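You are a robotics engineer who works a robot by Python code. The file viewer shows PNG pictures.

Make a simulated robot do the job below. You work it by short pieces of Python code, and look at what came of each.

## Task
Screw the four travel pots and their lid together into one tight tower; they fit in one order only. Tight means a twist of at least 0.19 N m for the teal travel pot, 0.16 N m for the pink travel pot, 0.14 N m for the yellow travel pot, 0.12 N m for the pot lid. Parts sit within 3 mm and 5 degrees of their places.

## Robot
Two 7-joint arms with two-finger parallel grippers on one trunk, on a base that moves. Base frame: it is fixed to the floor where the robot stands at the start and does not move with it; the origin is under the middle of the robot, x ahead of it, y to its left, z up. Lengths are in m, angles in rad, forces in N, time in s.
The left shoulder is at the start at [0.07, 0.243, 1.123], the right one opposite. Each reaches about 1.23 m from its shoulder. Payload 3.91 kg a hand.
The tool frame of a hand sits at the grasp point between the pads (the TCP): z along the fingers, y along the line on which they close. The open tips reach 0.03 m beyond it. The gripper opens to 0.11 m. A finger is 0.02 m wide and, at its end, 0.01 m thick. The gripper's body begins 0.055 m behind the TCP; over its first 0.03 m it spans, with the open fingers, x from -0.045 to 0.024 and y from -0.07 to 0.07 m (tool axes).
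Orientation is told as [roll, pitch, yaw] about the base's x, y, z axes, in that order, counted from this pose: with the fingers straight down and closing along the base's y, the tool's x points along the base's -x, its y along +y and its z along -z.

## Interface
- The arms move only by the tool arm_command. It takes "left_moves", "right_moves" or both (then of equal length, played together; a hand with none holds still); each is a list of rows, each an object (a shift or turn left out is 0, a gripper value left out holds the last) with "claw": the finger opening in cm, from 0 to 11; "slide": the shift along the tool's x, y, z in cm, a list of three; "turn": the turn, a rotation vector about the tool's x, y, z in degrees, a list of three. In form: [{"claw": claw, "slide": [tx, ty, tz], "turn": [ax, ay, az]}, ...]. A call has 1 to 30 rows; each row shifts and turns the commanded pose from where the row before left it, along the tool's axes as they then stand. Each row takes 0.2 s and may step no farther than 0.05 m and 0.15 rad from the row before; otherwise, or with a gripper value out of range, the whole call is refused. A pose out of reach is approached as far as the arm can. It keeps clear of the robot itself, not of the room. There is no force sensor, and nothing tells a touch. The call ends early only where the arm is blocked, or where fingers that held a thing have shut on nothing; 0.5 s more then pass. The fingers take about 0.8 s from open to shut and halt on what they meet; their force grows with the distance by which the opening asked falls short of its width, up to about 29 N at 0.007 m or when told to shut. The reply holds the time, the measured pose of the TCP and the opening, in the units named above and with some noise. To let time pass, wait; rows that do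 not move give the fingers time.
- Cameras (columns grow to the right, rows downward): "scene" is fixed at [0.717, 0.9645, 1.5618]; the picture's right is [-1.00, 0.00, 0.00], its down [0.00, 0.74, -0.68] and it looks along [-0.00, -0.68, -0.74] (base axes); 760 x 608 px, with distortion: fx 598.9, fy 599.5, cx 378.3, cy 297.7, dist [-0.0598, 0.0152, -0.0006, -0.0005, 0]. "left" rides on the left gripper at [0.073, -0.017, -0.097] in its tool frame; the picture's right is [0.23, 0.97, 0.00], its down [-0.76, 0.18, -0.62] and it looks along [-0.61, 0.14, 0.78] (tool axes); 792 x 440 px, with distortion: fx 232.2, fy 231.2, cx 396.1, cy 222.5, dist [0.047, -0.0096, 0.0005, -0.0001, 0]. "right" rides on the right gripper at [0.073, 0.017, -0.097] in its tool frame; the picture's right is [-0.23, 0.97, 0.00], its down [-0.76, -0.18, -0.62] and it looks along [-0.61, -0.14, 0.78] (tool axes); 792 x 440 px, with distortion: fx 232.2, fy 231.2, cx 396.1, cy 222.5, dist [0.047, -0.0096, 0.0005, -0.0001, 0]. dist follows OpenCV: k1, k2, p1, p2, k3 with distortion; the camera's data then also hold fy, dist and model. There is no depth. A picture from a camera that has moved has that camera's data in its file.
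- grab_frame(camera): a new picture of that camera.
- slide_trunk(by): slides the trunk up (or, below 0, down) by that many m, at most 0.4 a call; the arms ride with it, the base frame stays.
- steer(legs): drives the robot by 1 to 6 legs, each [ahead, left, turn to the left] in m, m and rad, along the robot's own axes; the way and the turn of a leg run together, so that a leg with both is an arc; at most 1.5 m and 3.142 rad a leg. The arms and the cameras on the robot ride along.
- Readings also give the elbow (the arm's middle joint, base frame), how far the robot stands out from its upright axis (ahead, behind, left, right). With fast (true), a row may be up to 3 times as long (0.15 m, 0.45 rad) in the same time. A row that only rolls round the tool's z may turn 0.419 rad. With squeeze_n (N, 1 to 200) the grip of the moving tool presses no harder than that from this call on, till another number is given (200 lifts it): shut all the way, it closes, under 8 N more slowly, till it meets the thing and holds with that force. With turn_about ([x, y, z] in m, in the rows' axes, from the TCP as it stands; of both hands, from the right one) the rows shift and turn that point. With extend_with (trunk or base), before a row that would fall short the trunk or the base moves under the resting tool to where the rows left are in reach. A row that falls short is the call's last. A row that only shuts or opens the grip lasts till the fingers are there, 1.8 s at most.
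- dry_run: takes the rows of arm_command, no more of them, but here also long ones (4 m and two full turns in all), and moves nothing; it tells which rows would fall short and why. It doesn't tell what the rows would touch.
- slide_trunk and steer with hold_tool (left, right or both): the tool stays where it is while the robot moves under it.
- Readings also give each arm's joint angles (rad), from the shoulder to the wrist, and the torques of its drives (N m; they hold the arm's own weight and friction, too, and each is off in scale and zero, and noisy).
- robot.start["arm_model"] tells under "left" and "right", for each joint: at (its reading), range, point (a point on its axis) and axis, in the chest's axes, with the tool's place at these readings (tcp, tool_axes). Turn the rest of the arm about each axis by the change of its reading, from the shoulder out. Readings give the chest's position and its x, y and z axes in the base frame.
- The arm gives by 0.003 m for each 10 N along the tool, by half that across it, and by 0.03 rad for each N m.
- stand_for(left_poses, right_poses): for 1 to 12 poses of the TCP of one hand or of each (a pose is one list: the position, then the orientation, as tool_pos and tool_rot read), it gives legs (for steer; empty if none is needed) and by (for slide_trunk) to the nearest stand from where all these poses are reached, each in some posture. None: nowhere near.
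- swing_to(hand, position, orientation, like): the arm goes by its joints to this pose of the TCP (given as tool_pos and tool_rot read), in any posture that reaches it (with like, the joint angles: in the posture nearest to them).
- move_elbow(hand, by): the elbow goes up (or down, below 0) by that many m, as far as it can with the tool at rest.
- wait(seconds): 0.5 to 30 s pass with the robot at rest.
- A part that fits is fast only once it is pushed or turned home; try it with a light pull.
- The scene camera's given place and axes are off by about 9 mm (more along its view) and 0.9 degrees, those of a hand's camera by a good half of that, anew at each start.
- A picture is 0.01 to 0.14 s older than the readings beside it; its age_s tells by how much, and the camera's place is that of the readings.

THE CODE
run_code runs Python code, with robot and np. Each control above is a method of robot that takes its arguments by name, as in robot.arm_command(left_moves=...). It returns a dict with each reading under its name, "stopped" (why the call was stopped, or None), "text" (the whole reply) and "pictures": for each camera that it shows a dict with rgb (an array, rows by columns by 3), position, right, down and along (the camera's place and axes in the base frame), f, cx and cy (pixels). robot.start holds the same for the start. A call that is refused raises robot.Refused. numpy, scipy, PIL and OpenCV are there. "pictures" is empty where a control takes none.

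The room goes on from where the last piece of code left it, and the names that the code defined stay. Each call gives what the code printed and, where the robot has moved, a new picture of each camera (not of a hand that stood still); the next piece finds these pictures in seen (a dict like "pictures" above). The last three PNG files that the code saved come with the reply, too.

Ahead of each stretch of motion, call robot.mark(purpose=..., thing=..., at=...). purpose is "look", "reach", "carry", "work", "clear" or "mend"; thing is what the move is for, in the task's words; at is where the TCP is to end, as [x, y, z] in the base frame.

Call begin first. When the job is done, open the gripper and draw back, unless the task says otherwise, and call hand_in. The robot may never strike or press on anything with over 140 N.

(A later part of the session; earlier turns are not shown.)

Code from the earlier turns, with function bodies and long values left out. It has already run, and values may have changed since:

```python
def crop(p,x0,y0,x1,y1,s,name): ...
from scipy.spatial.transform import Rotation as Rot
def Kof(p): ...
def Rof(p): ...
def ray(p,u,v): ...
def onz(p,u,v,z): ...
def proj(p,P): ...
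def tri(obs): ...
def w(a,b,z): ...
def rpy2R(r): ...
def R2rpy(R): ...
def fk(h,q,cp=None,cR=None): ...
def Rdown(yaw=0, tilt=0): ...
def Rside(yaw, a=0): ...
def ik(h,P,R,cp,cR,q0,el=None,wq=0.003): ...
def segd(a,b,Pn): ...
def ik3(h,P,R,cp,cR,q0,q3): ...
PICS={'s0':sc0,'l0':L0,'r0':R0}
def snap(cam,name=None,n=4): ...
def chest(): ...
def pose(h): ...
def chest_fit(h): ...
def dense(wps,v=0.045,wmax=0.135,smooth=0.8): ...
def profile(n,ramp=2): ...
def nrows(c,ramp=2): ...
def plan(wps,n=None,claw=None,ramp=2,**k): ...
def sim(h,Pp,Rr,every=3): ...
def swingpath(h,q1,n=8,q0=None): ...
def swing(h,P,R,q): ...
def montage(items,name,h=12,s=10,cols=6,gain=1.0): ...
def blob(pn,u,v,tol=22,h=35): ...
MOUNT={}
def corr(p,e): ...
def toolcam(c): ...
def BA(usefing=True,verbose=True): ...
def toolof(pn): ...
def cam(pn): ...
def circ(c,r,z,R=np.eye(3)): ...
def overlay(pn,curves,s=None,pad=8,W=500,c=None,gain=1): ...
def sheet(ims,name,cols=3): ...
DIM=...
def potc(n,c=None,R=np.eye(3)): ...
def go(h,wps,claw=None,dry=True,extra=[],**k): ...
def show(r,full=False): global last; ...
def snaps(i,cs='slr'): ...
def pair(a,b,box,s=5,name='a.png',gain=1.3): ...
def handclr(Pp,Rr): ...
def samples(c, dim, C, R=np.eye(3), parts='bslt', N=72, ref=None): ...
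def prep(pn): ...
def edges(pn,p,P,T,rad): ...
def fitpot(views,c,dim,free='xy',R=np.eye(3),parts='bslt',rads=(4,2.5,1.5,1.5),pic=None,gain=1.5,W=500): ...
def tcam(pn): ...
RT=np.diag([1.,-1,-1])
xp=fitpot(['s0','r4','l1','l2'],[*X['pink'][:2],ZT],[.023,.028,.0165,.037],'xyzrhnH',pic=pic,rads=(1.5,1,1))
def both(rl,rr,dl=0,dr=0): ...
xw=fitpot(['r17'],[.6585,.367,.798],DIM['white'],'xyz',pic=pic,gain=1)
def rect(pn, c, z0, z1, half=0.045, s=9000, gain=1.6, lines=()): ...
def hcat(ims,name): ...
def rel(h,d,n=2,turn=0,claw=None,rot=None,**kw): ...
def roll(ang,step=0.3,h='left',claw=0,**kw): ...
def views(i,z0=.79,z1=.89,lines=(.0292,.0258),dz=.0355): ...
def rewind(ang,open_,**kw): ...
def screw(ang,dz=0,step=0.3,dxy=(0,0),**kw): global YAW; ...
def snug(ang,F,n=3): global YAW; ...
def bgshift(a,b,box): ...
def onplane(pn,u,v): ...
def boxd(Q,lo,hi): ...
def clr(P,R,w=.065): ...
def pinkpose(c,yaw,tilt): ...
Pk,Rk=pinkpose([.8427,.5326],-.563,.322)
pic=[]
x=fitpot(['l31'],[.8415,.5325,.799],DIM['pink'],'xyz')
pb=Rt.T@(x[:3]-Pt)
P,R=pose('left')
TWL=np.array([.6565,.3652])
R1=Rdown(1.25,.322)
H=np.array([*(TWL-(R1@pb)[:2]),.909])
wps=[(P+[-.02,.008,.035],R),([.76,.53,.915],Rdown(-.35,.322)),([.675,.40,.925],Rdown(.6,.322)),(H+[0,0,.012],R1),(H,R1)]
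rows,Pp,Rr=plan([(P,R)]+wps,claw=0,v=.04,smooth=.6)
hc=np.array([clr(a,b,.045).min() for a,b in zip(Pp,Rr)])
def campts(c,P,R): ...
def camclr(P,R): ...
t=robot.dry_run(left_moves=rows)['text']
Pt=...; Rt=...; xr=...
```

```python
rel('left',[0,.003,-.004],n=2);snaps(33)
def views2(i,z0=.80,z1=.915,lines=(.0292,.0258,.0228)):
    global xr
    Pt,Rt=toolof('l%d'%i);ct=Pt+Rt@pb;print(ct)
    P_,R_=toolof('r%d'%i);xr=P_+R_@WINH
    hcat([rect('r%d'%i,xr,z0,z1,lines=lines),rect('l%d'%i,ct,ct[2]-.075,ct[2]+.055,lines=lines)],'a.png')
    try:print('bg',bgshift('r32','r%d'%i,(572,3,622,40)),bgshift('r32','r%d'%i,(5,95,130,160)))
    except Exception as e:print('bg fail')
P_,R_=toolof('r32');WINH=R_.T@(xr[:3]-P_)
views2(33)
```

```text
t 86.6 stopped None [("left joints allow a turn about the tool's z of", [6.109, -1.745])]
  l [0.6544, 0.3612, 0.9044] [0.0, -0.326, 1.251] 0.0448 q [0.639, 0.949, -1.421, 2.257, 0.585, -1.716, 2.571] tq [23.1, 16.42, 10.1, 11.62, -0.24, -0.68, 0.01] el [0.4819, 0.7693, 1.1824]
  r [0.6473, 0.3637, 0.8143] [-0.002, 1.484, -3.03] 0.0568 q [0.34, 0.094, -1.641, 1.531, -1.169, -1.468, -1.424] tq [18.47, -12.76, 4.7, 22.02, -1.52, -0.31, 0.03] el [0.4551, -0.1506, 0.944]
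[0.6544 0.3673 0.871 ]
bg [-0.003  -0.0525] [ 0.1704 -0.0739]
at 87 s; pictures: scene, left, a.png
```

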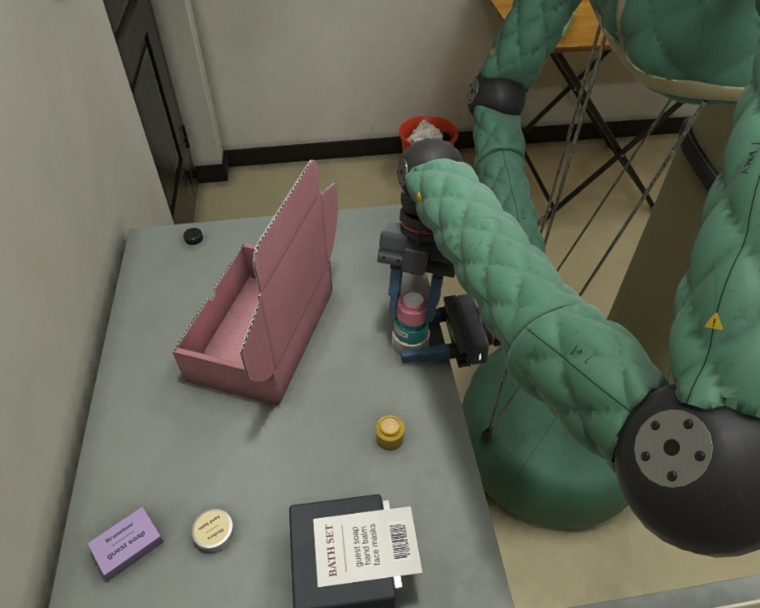

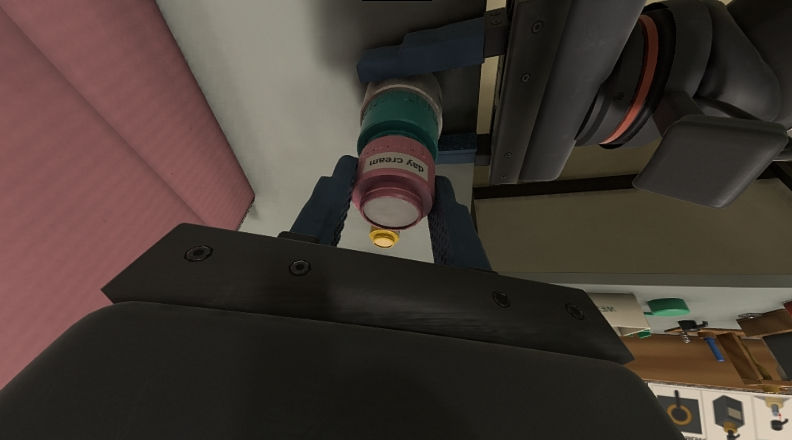

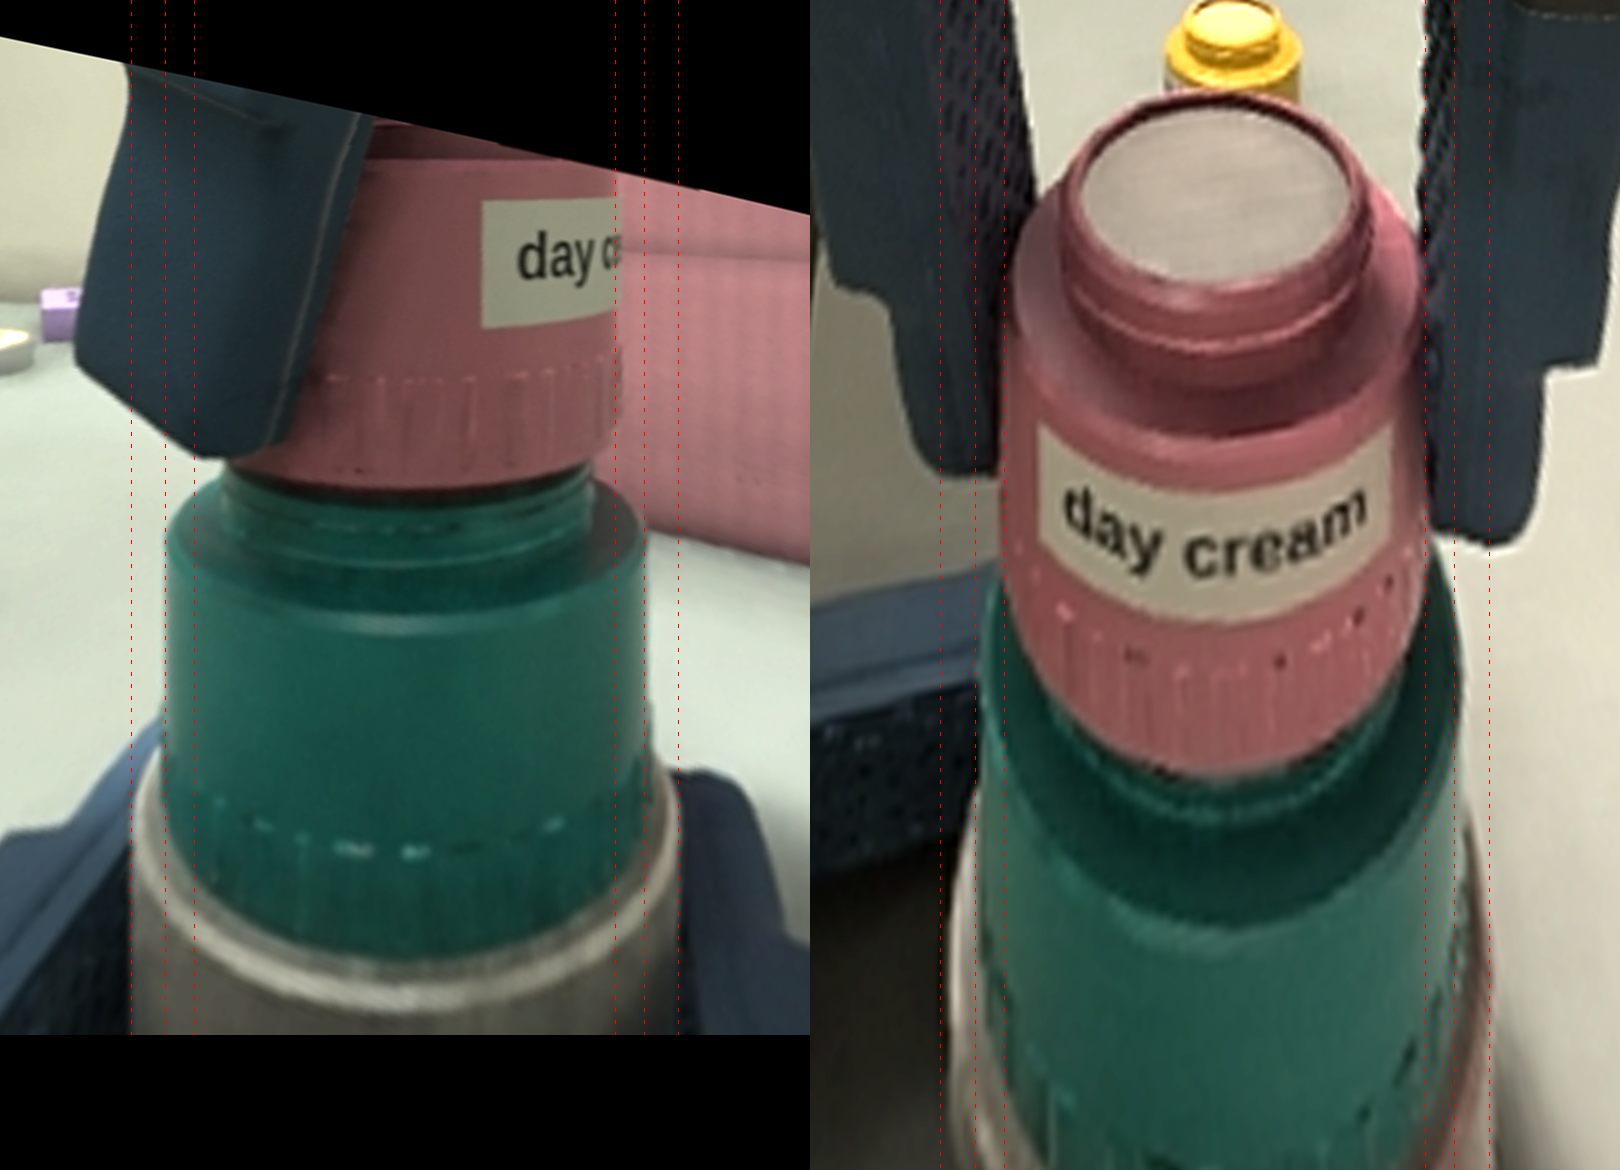

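```python
rel('left',[.0007,.0005,-.0065],n=4);snaps(34);views2(34)
```

```text
t 87.7 stopped None [("left joints allow a turn about the tool's z of", [6.109, -1.745])]
  l [0.6561, 0.3621, 0.8994] [0.0, -0.323, 1.251] 0.0448 q [0.634, 0.948, -1.421, 2.248, 0.581, -1.705, 2.569] tq [23.83, 16.74, 10.02, 10.0, -0.3, -1.3, -0.08] el [0.4797, 0.7702, 1.1801]
  r [0.6476, 0.3642, 0.8143] [0.012, 1.481, -3.014] 0.0568 q [0.34, 0.094, -1.639, 1.531, -1.164, -1.466, -1.428] tq [18.13, -12.43, 3.94, 21.29, -1.61, -0.71, 0.13] el [0.4551, -0.1506, 0.944]
[0.6565 0.3679 0.8658]
bg [ 0.7557 -0.6528] [-0.4956 -1.1199]
at 88 s; pictures: scene, left, a.png
```

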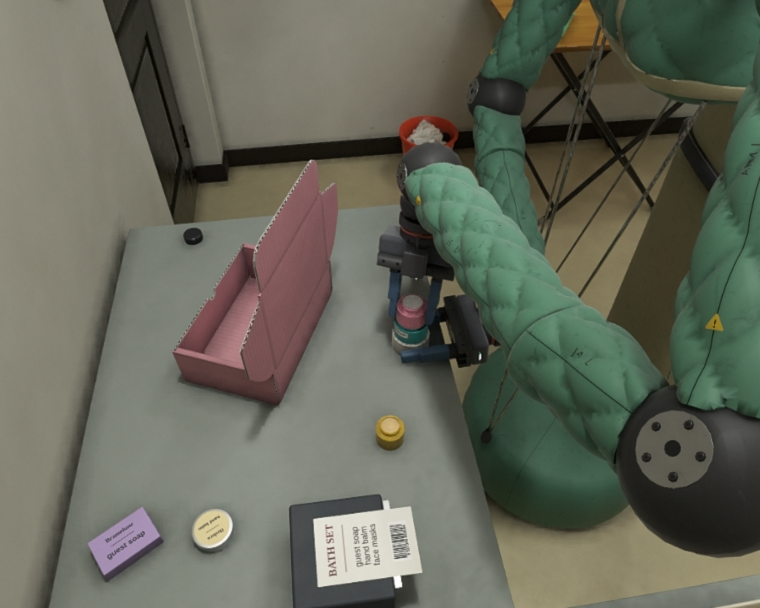

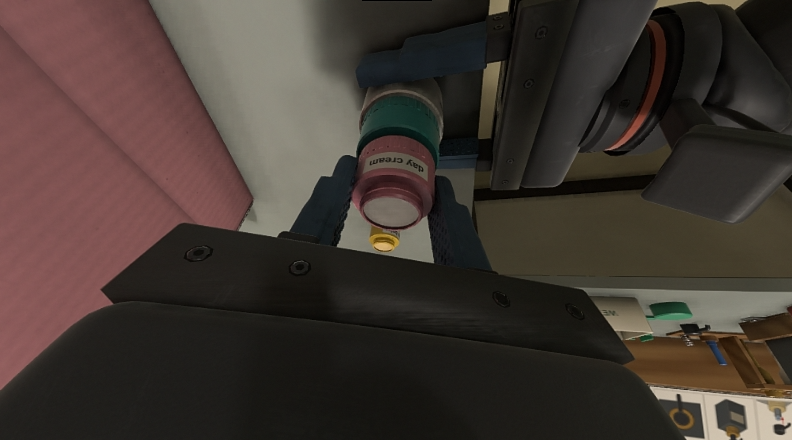

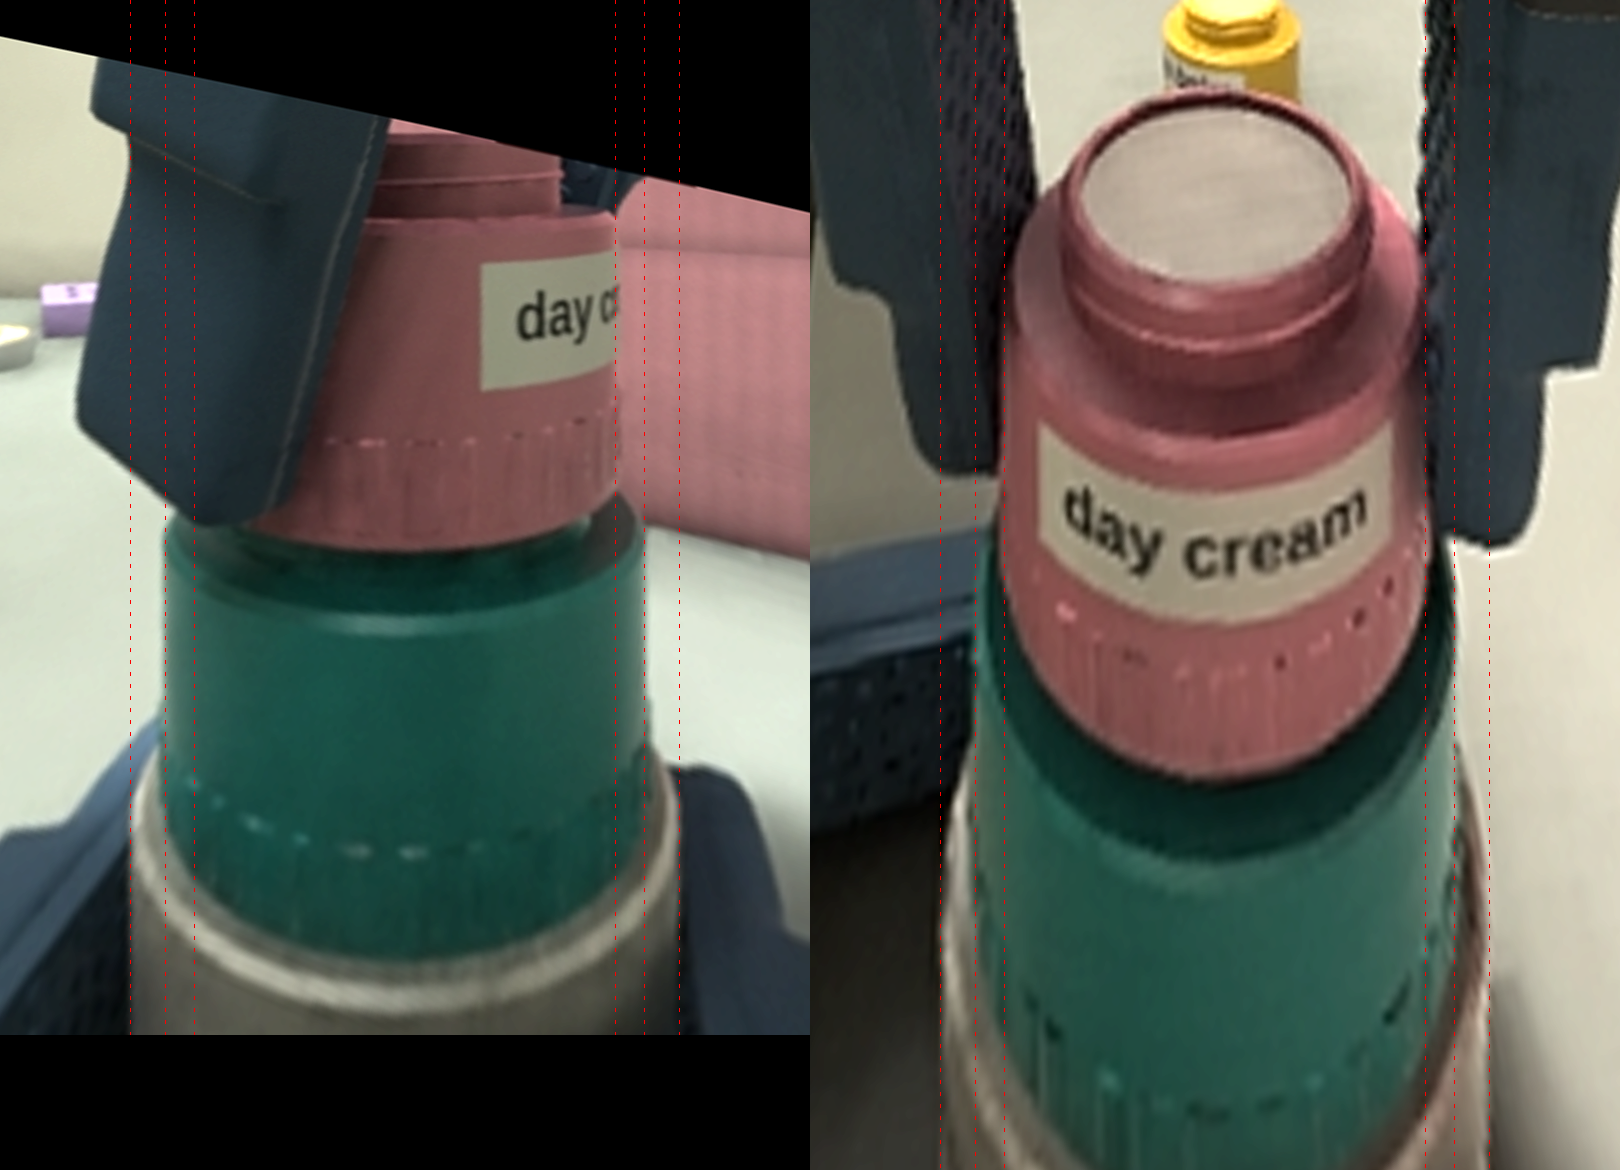

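```python
def cone(ang,dz,off=.0046,dxy=(0,0),tilt=.322):
    P,R=pose('left');y0=last['left_tool_rot'][2];n=nrows(ang/.145,1);u=profile(n,1);ax=P+off*np.array([np.cos(y0),np.sin(y0),0])
    Rs=[Rdown(y0-ang*s,tilt) for s in u];Ps=[ax-off*np.array([np.cos(y0-ang*s),np.sin(y0-ang*s),0])+s*np.array([dxy[0],dxy[1],-dz]) for s in u]
    rows=[{'claw':0,'slide':(Rs[i].T@(Ps[i+1]-Ps[i])*100).tolist(),'turn':np.degrees(Rot.from_matrix(Rs[i].T@Rs[i+1]).as_rotvec()).tolist()} for i in range(n)]
    t=robot.dry_run(left_moves=rows)['text']
    if 'every' not in t:raise Exception(t)
    show(robot.arm_command(left_moves=rows))
robot.mark(purpose='work',thing='pink travel pot',at=[.657,.365,.896])
cone(1.7,.0015);snaps(35);views2(35)
```

```text
t 90.7 stopped None [("left joints allow a turn about the tool's z of", [4.538, -3.491])]
  l [0.6532, 0.3671, 0.8983] [0.004, -0.323, -0.448] 0.0448 q [0.881, 1.143, -1.766, 2.302, 0.457, -1.026, 1.031] tq [21.68, 15.58, 9.68, 9.22, -0.43, -0.73, 0.05] el [0.4682, 0.8274, 1.2868]
  r [0.6475, 0.3648, 0.8151] [-0.024, 1.482, -3.05] 0.0568 q [0.34, 0.094, -1.637, 1.529, -1.164, -1.466, -1.422] tq [17.1, -13.55, 4.15, 23.27, -1.84, -0.44, 0.13] el [0.4551, -0.1506, 0.944]
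[0.6576 0.3667 0.8646]
bg [ 0.754  -1.7427] [-0.4887 -0.5084]
at 91 s; pictures: scene, left, a.png
```

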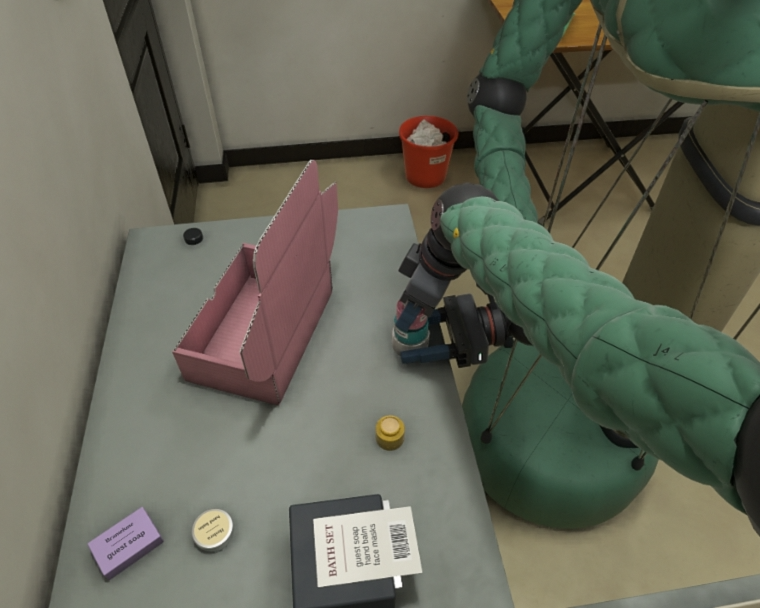

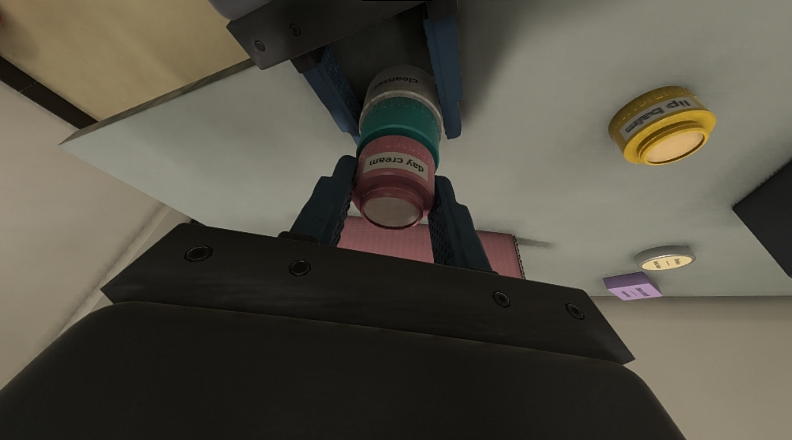

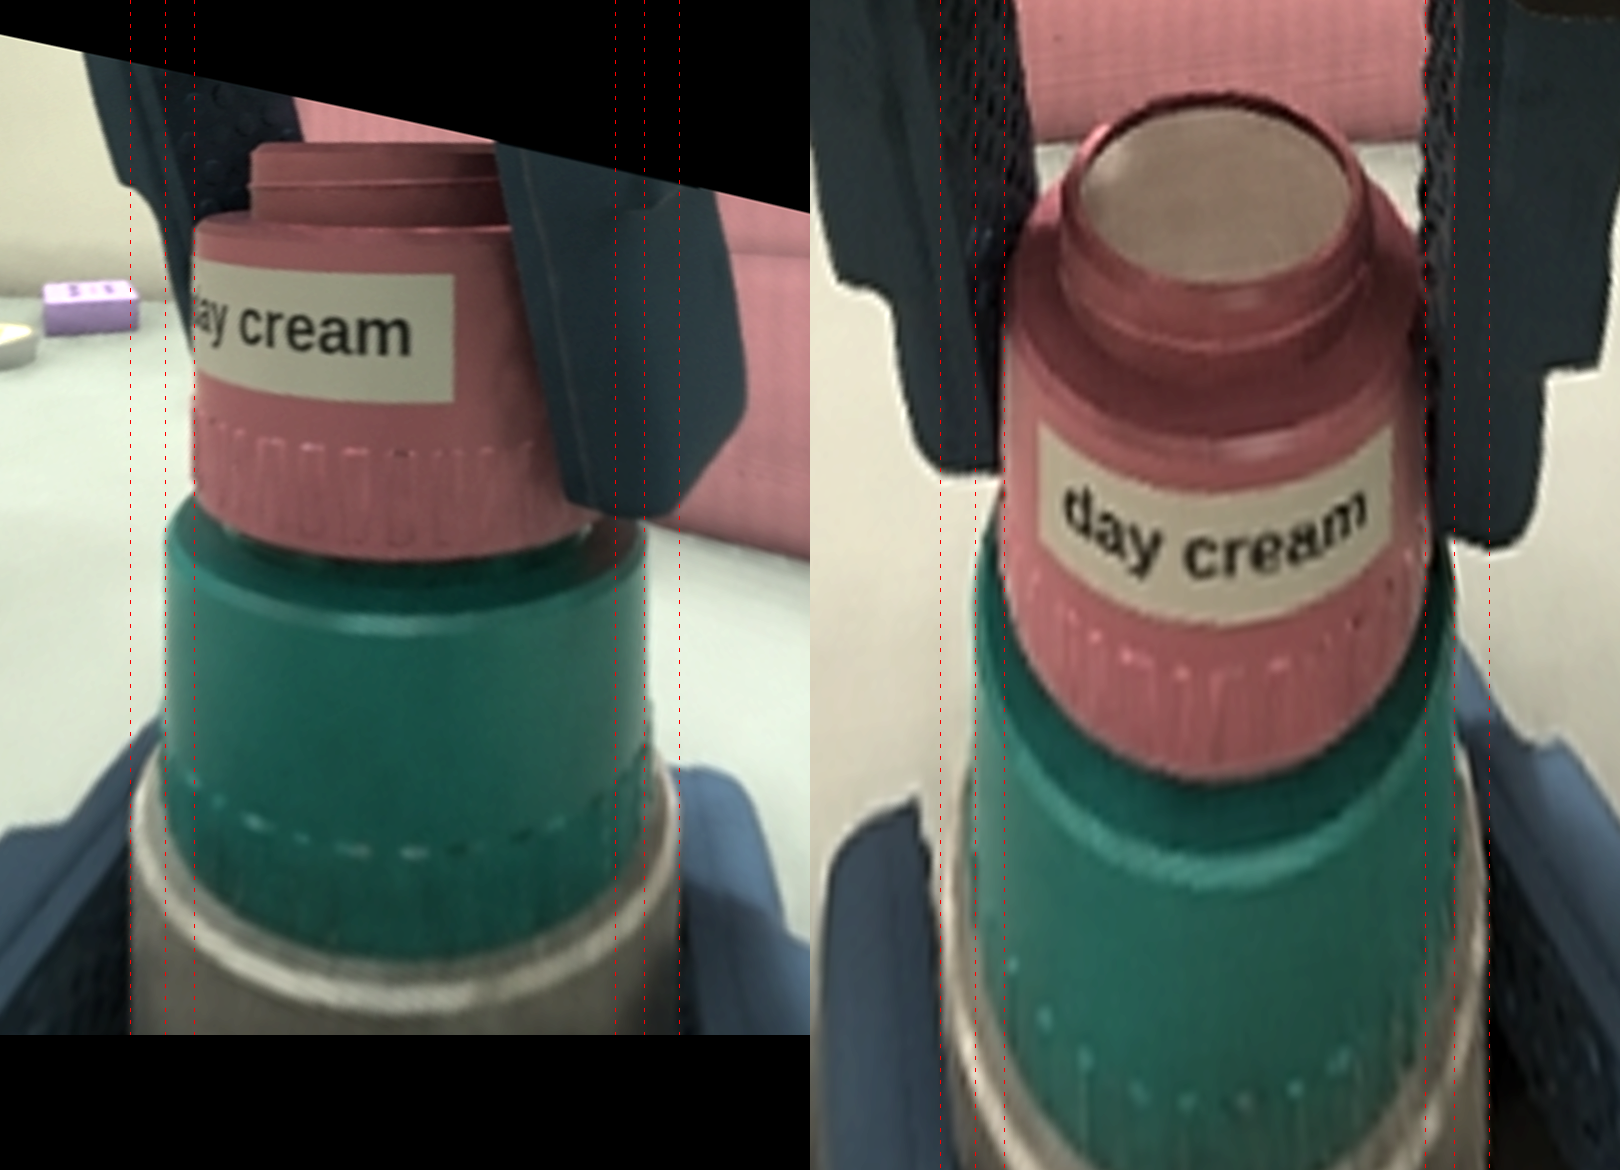

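```python
cone(2.15,.0008,dxy=(-.0005,0));snaps(36);views2(36)
```

```text
t 94.1 stopped None [("left joints allow a turn about the tool's z of", [1.571, -4.538])]
  l [0.6609, 0.3667, 0.8976] [-0.003, -0.323, -2.589] 0.0448 q [1.333, 1.002, -2.145, 2.124, 1.354, -0.958, -1.468] tq [29.56, 5.41, 9.51, 4.79, -0.3, -0.87, -0.03] el [0.5757, 0.7895, 1.3634]
  r [0.6473, 0.3647, 0.8151] [-0.028, 1.482, -3.056] 0.0568 q [0.34, 0.094, -1.639, 1.531, -1.166, -1.468, -1.422] tq [18.34, -12.89, 5.0, 22.56, -2.2, -0.59, -0.03] el [0.4528, -0.148, 0.9446]
[0.6552 0.3663 0.8634]
bg [ 0.3042 -1.6954] [-0.2105  0.1954]
at 94 s; pictures: scene, left, a.png
```

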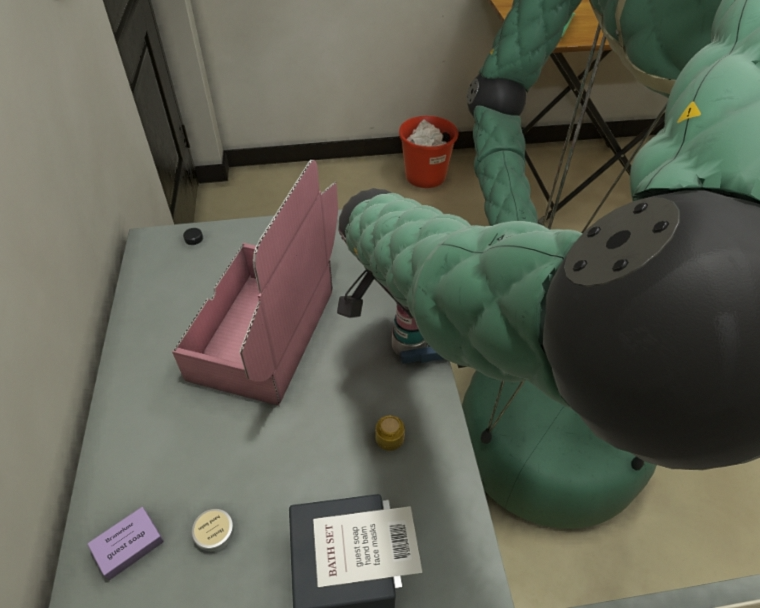

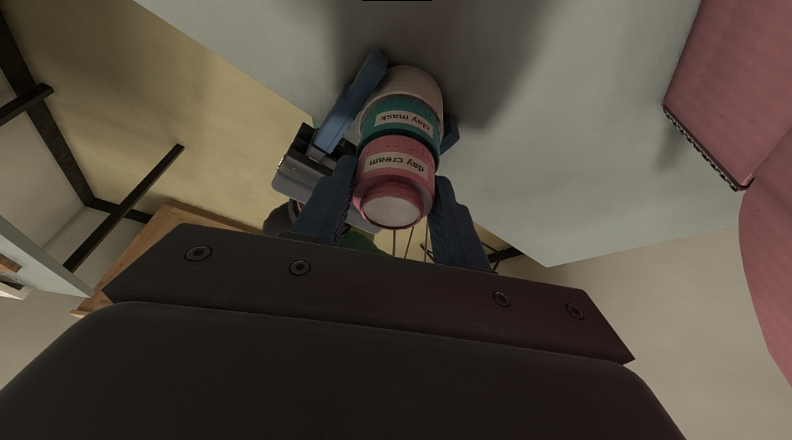

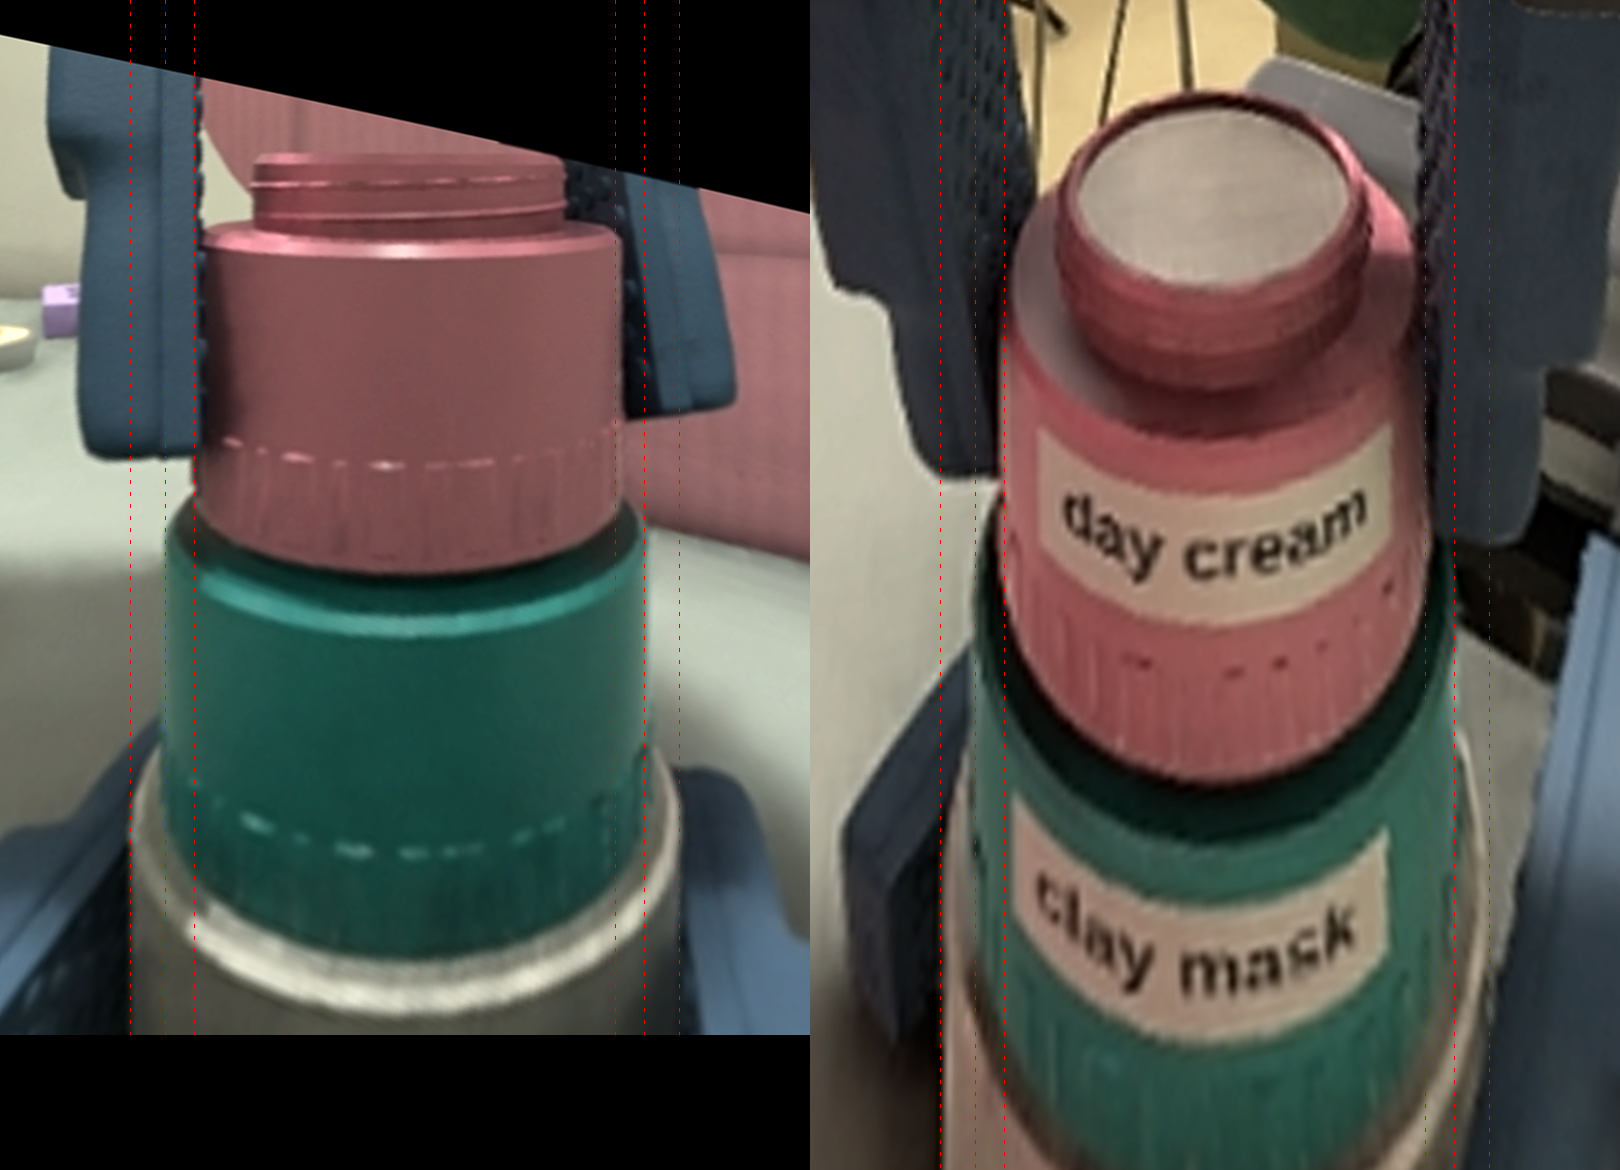

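```python
P,R=pose('left');y0=-2.599
r1_,_,_=plan([(P,Rdown(y0,.323)),([.6567,.3648,P[2]+.001],Rdown(y0+.3))],n=3,ramp=0)
ang=1.72-(y0+.3);n=nrows(ang/.41,1);u=np.diff(profile(n,1))*ang
rows=[{'claw':5.9}]+r1_+[{'turn':[0,0,-float(np.degrees(a))]} for a in u]
t=robot.dry_run(left_moves=rows)['text'];print(t,[np.linalg.norm(r['turn']) for r in r1_])
if 'every' in t:
    show(robot.arm_command(left_moves=rows));snaps(37);pb=np.array([0,0,.0355]);views2(37)
    pic=[];fitpot([tcam('l37')],[0,0,.0355],DIM['pink'],'xyz',R=RT,pic=pic);sheet(pic,'b.png')
```

```text
every row is in reach [np.float64(8.402110308130927), np.float64(8.402110308130927), np.float64(8.402110308130927)]
t 97.8 stopped None [("left joints allow a turn about the tool's z of", [6.283, -0.175])]
  l [0.6563, 0.3652, 0.8963] [0.0, -0.004, 1.726] 0.0585 q [0.691, 1.059, -1.443, 2.232, 0.82, -1.346, 2.962] tq [22.74, 18.11, 11.2, 10.83, 0.1, -0.42, -0.05] el [0.4654, 0.8054, 1.2309]
  r [0.6471, 0.3656, 0.8148] [-0.005, 1.485, -3.033] 0.0568 q [0.34, 0.094, -1.641, 1.529, -1.168, -1.468, -1.422] tq [17.99, -15.23, 4.4, 23.41, -1.74, -0.37, 0.05] el [0.4517, -0.1499, 0.9439]
[0.6561 0.3668 0.8634]
bg [ 0.2587 -0.1018] [0.9841 0.0605]
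['l37'] c [ 0.0001 -0.0001  0.0351] dim [0.023  0.0267 0.0149 0.0341] tilt [0. 0.] med 0.24 158
at 98 s; pictures: scene, left, a.png, b.png
```

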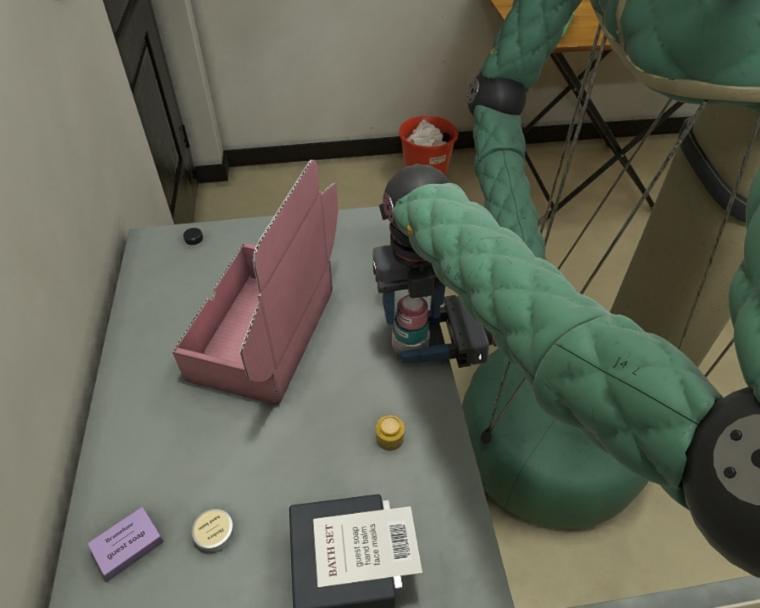

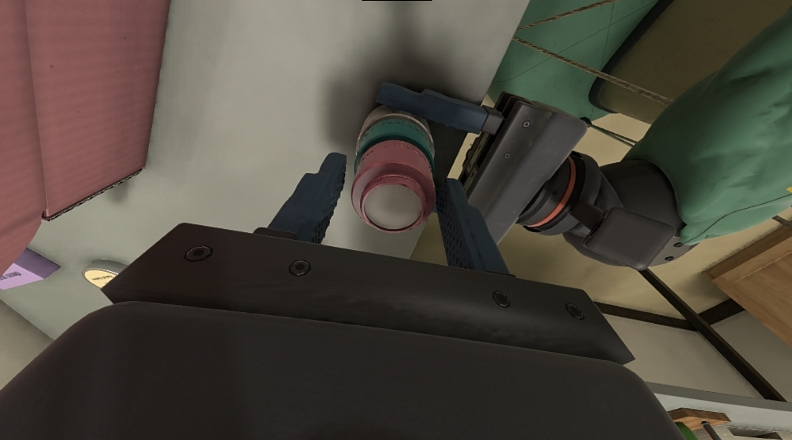

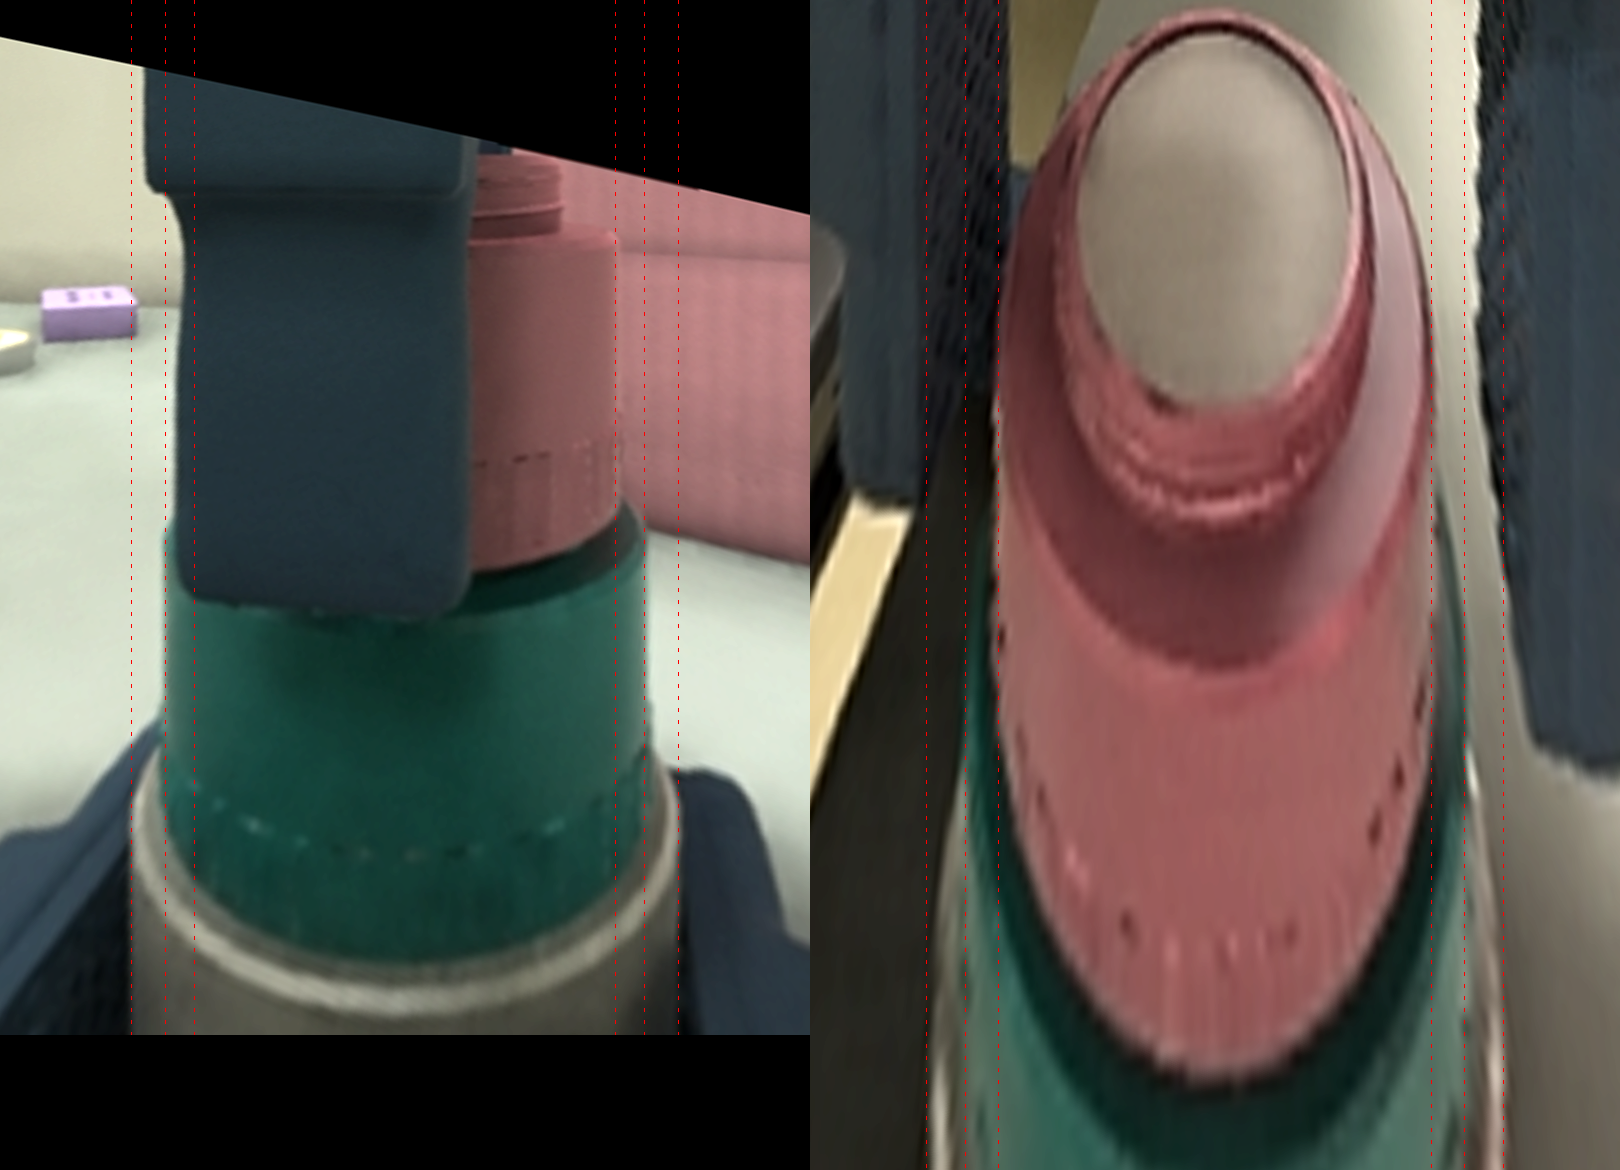

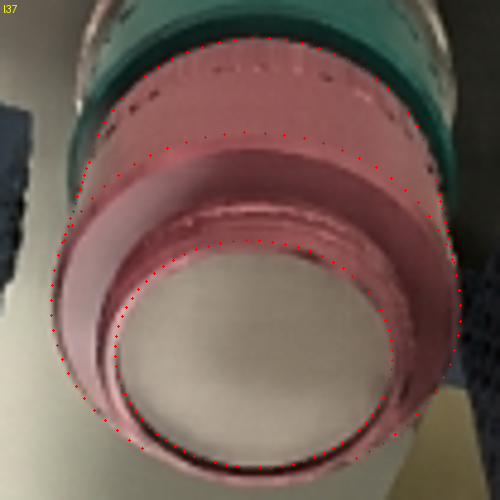

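```python
show(robot.arm_command(left_moves=[{'claw':0}],squeeze_n=16));snaps(38,'lr');YAW=last['left_tool_rot'][2]
screw(4.9,dz=.0024);snaps(39);views2(39)
pair('l38','l39',(330,110,460,250),name='b.png',gain=1.6)
```

```text
t 99.0 stopped None [("left joints allow a turn about the tool's z of", [6.283, -0.175])]
  l [0.6564, 0.3651, 0.8962] [-0.005, 0.0, 1.727] 0.045 q [0.689, 1.061, -1.442, 2.234, 0.819, -1.34, 2.962] tq [21.18, 18.56, 10.24, 10.59, 0.16, -0.42, 0.09] el [0.466, 0.8043, 1.2303]
  r [0.647, 0.3656, 0.8147] [-0.005, 1.484, -3.033] 0.0568 q [0.34, 0.094, -1.641, 1.529, -1.168, -1.466, -1.422] tq [18.04, -13.91, 5.15, 23.46, -2.04, -0.3, -0.03] el [0.4517, -0.1499, 0.9439]
t 103.2 stopped None [("left joints allow a turn about the tool's z of", [1.396, -5.061])]
  l [0.6555, 0.3657, 0.8937] [-0.001, 0.007, 3.105] 0.045 q [1.312, 0.981, -2.178, 2.234, 0.862, -1.07, -1.686] tq [28.82, 6.98, 7.76, 6.55, 0.17, -1.53, 0.01] el [0.5827, 0.7814, 1.3515]
  r [0.6461, 0.3651, 0.8147] [0.006, 1.487, -3.022] 0.0568 q [0.34, 0.094, -1.641, 1.531, -1.169, -1.468, -1.424] tq [19.67, -12.97, 5.46, 22.0, -1.66, -0.73, 0.01] el [0.4557, -0.1486, 0.9446]
yaw lag -0.0052
[0.6551 0.3672 0.8604]
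bg [ 0.8152 -0.1248] [ 0.5273 -0.4038]
at 103 s; pictures: scene, left, a.png, b.png
```

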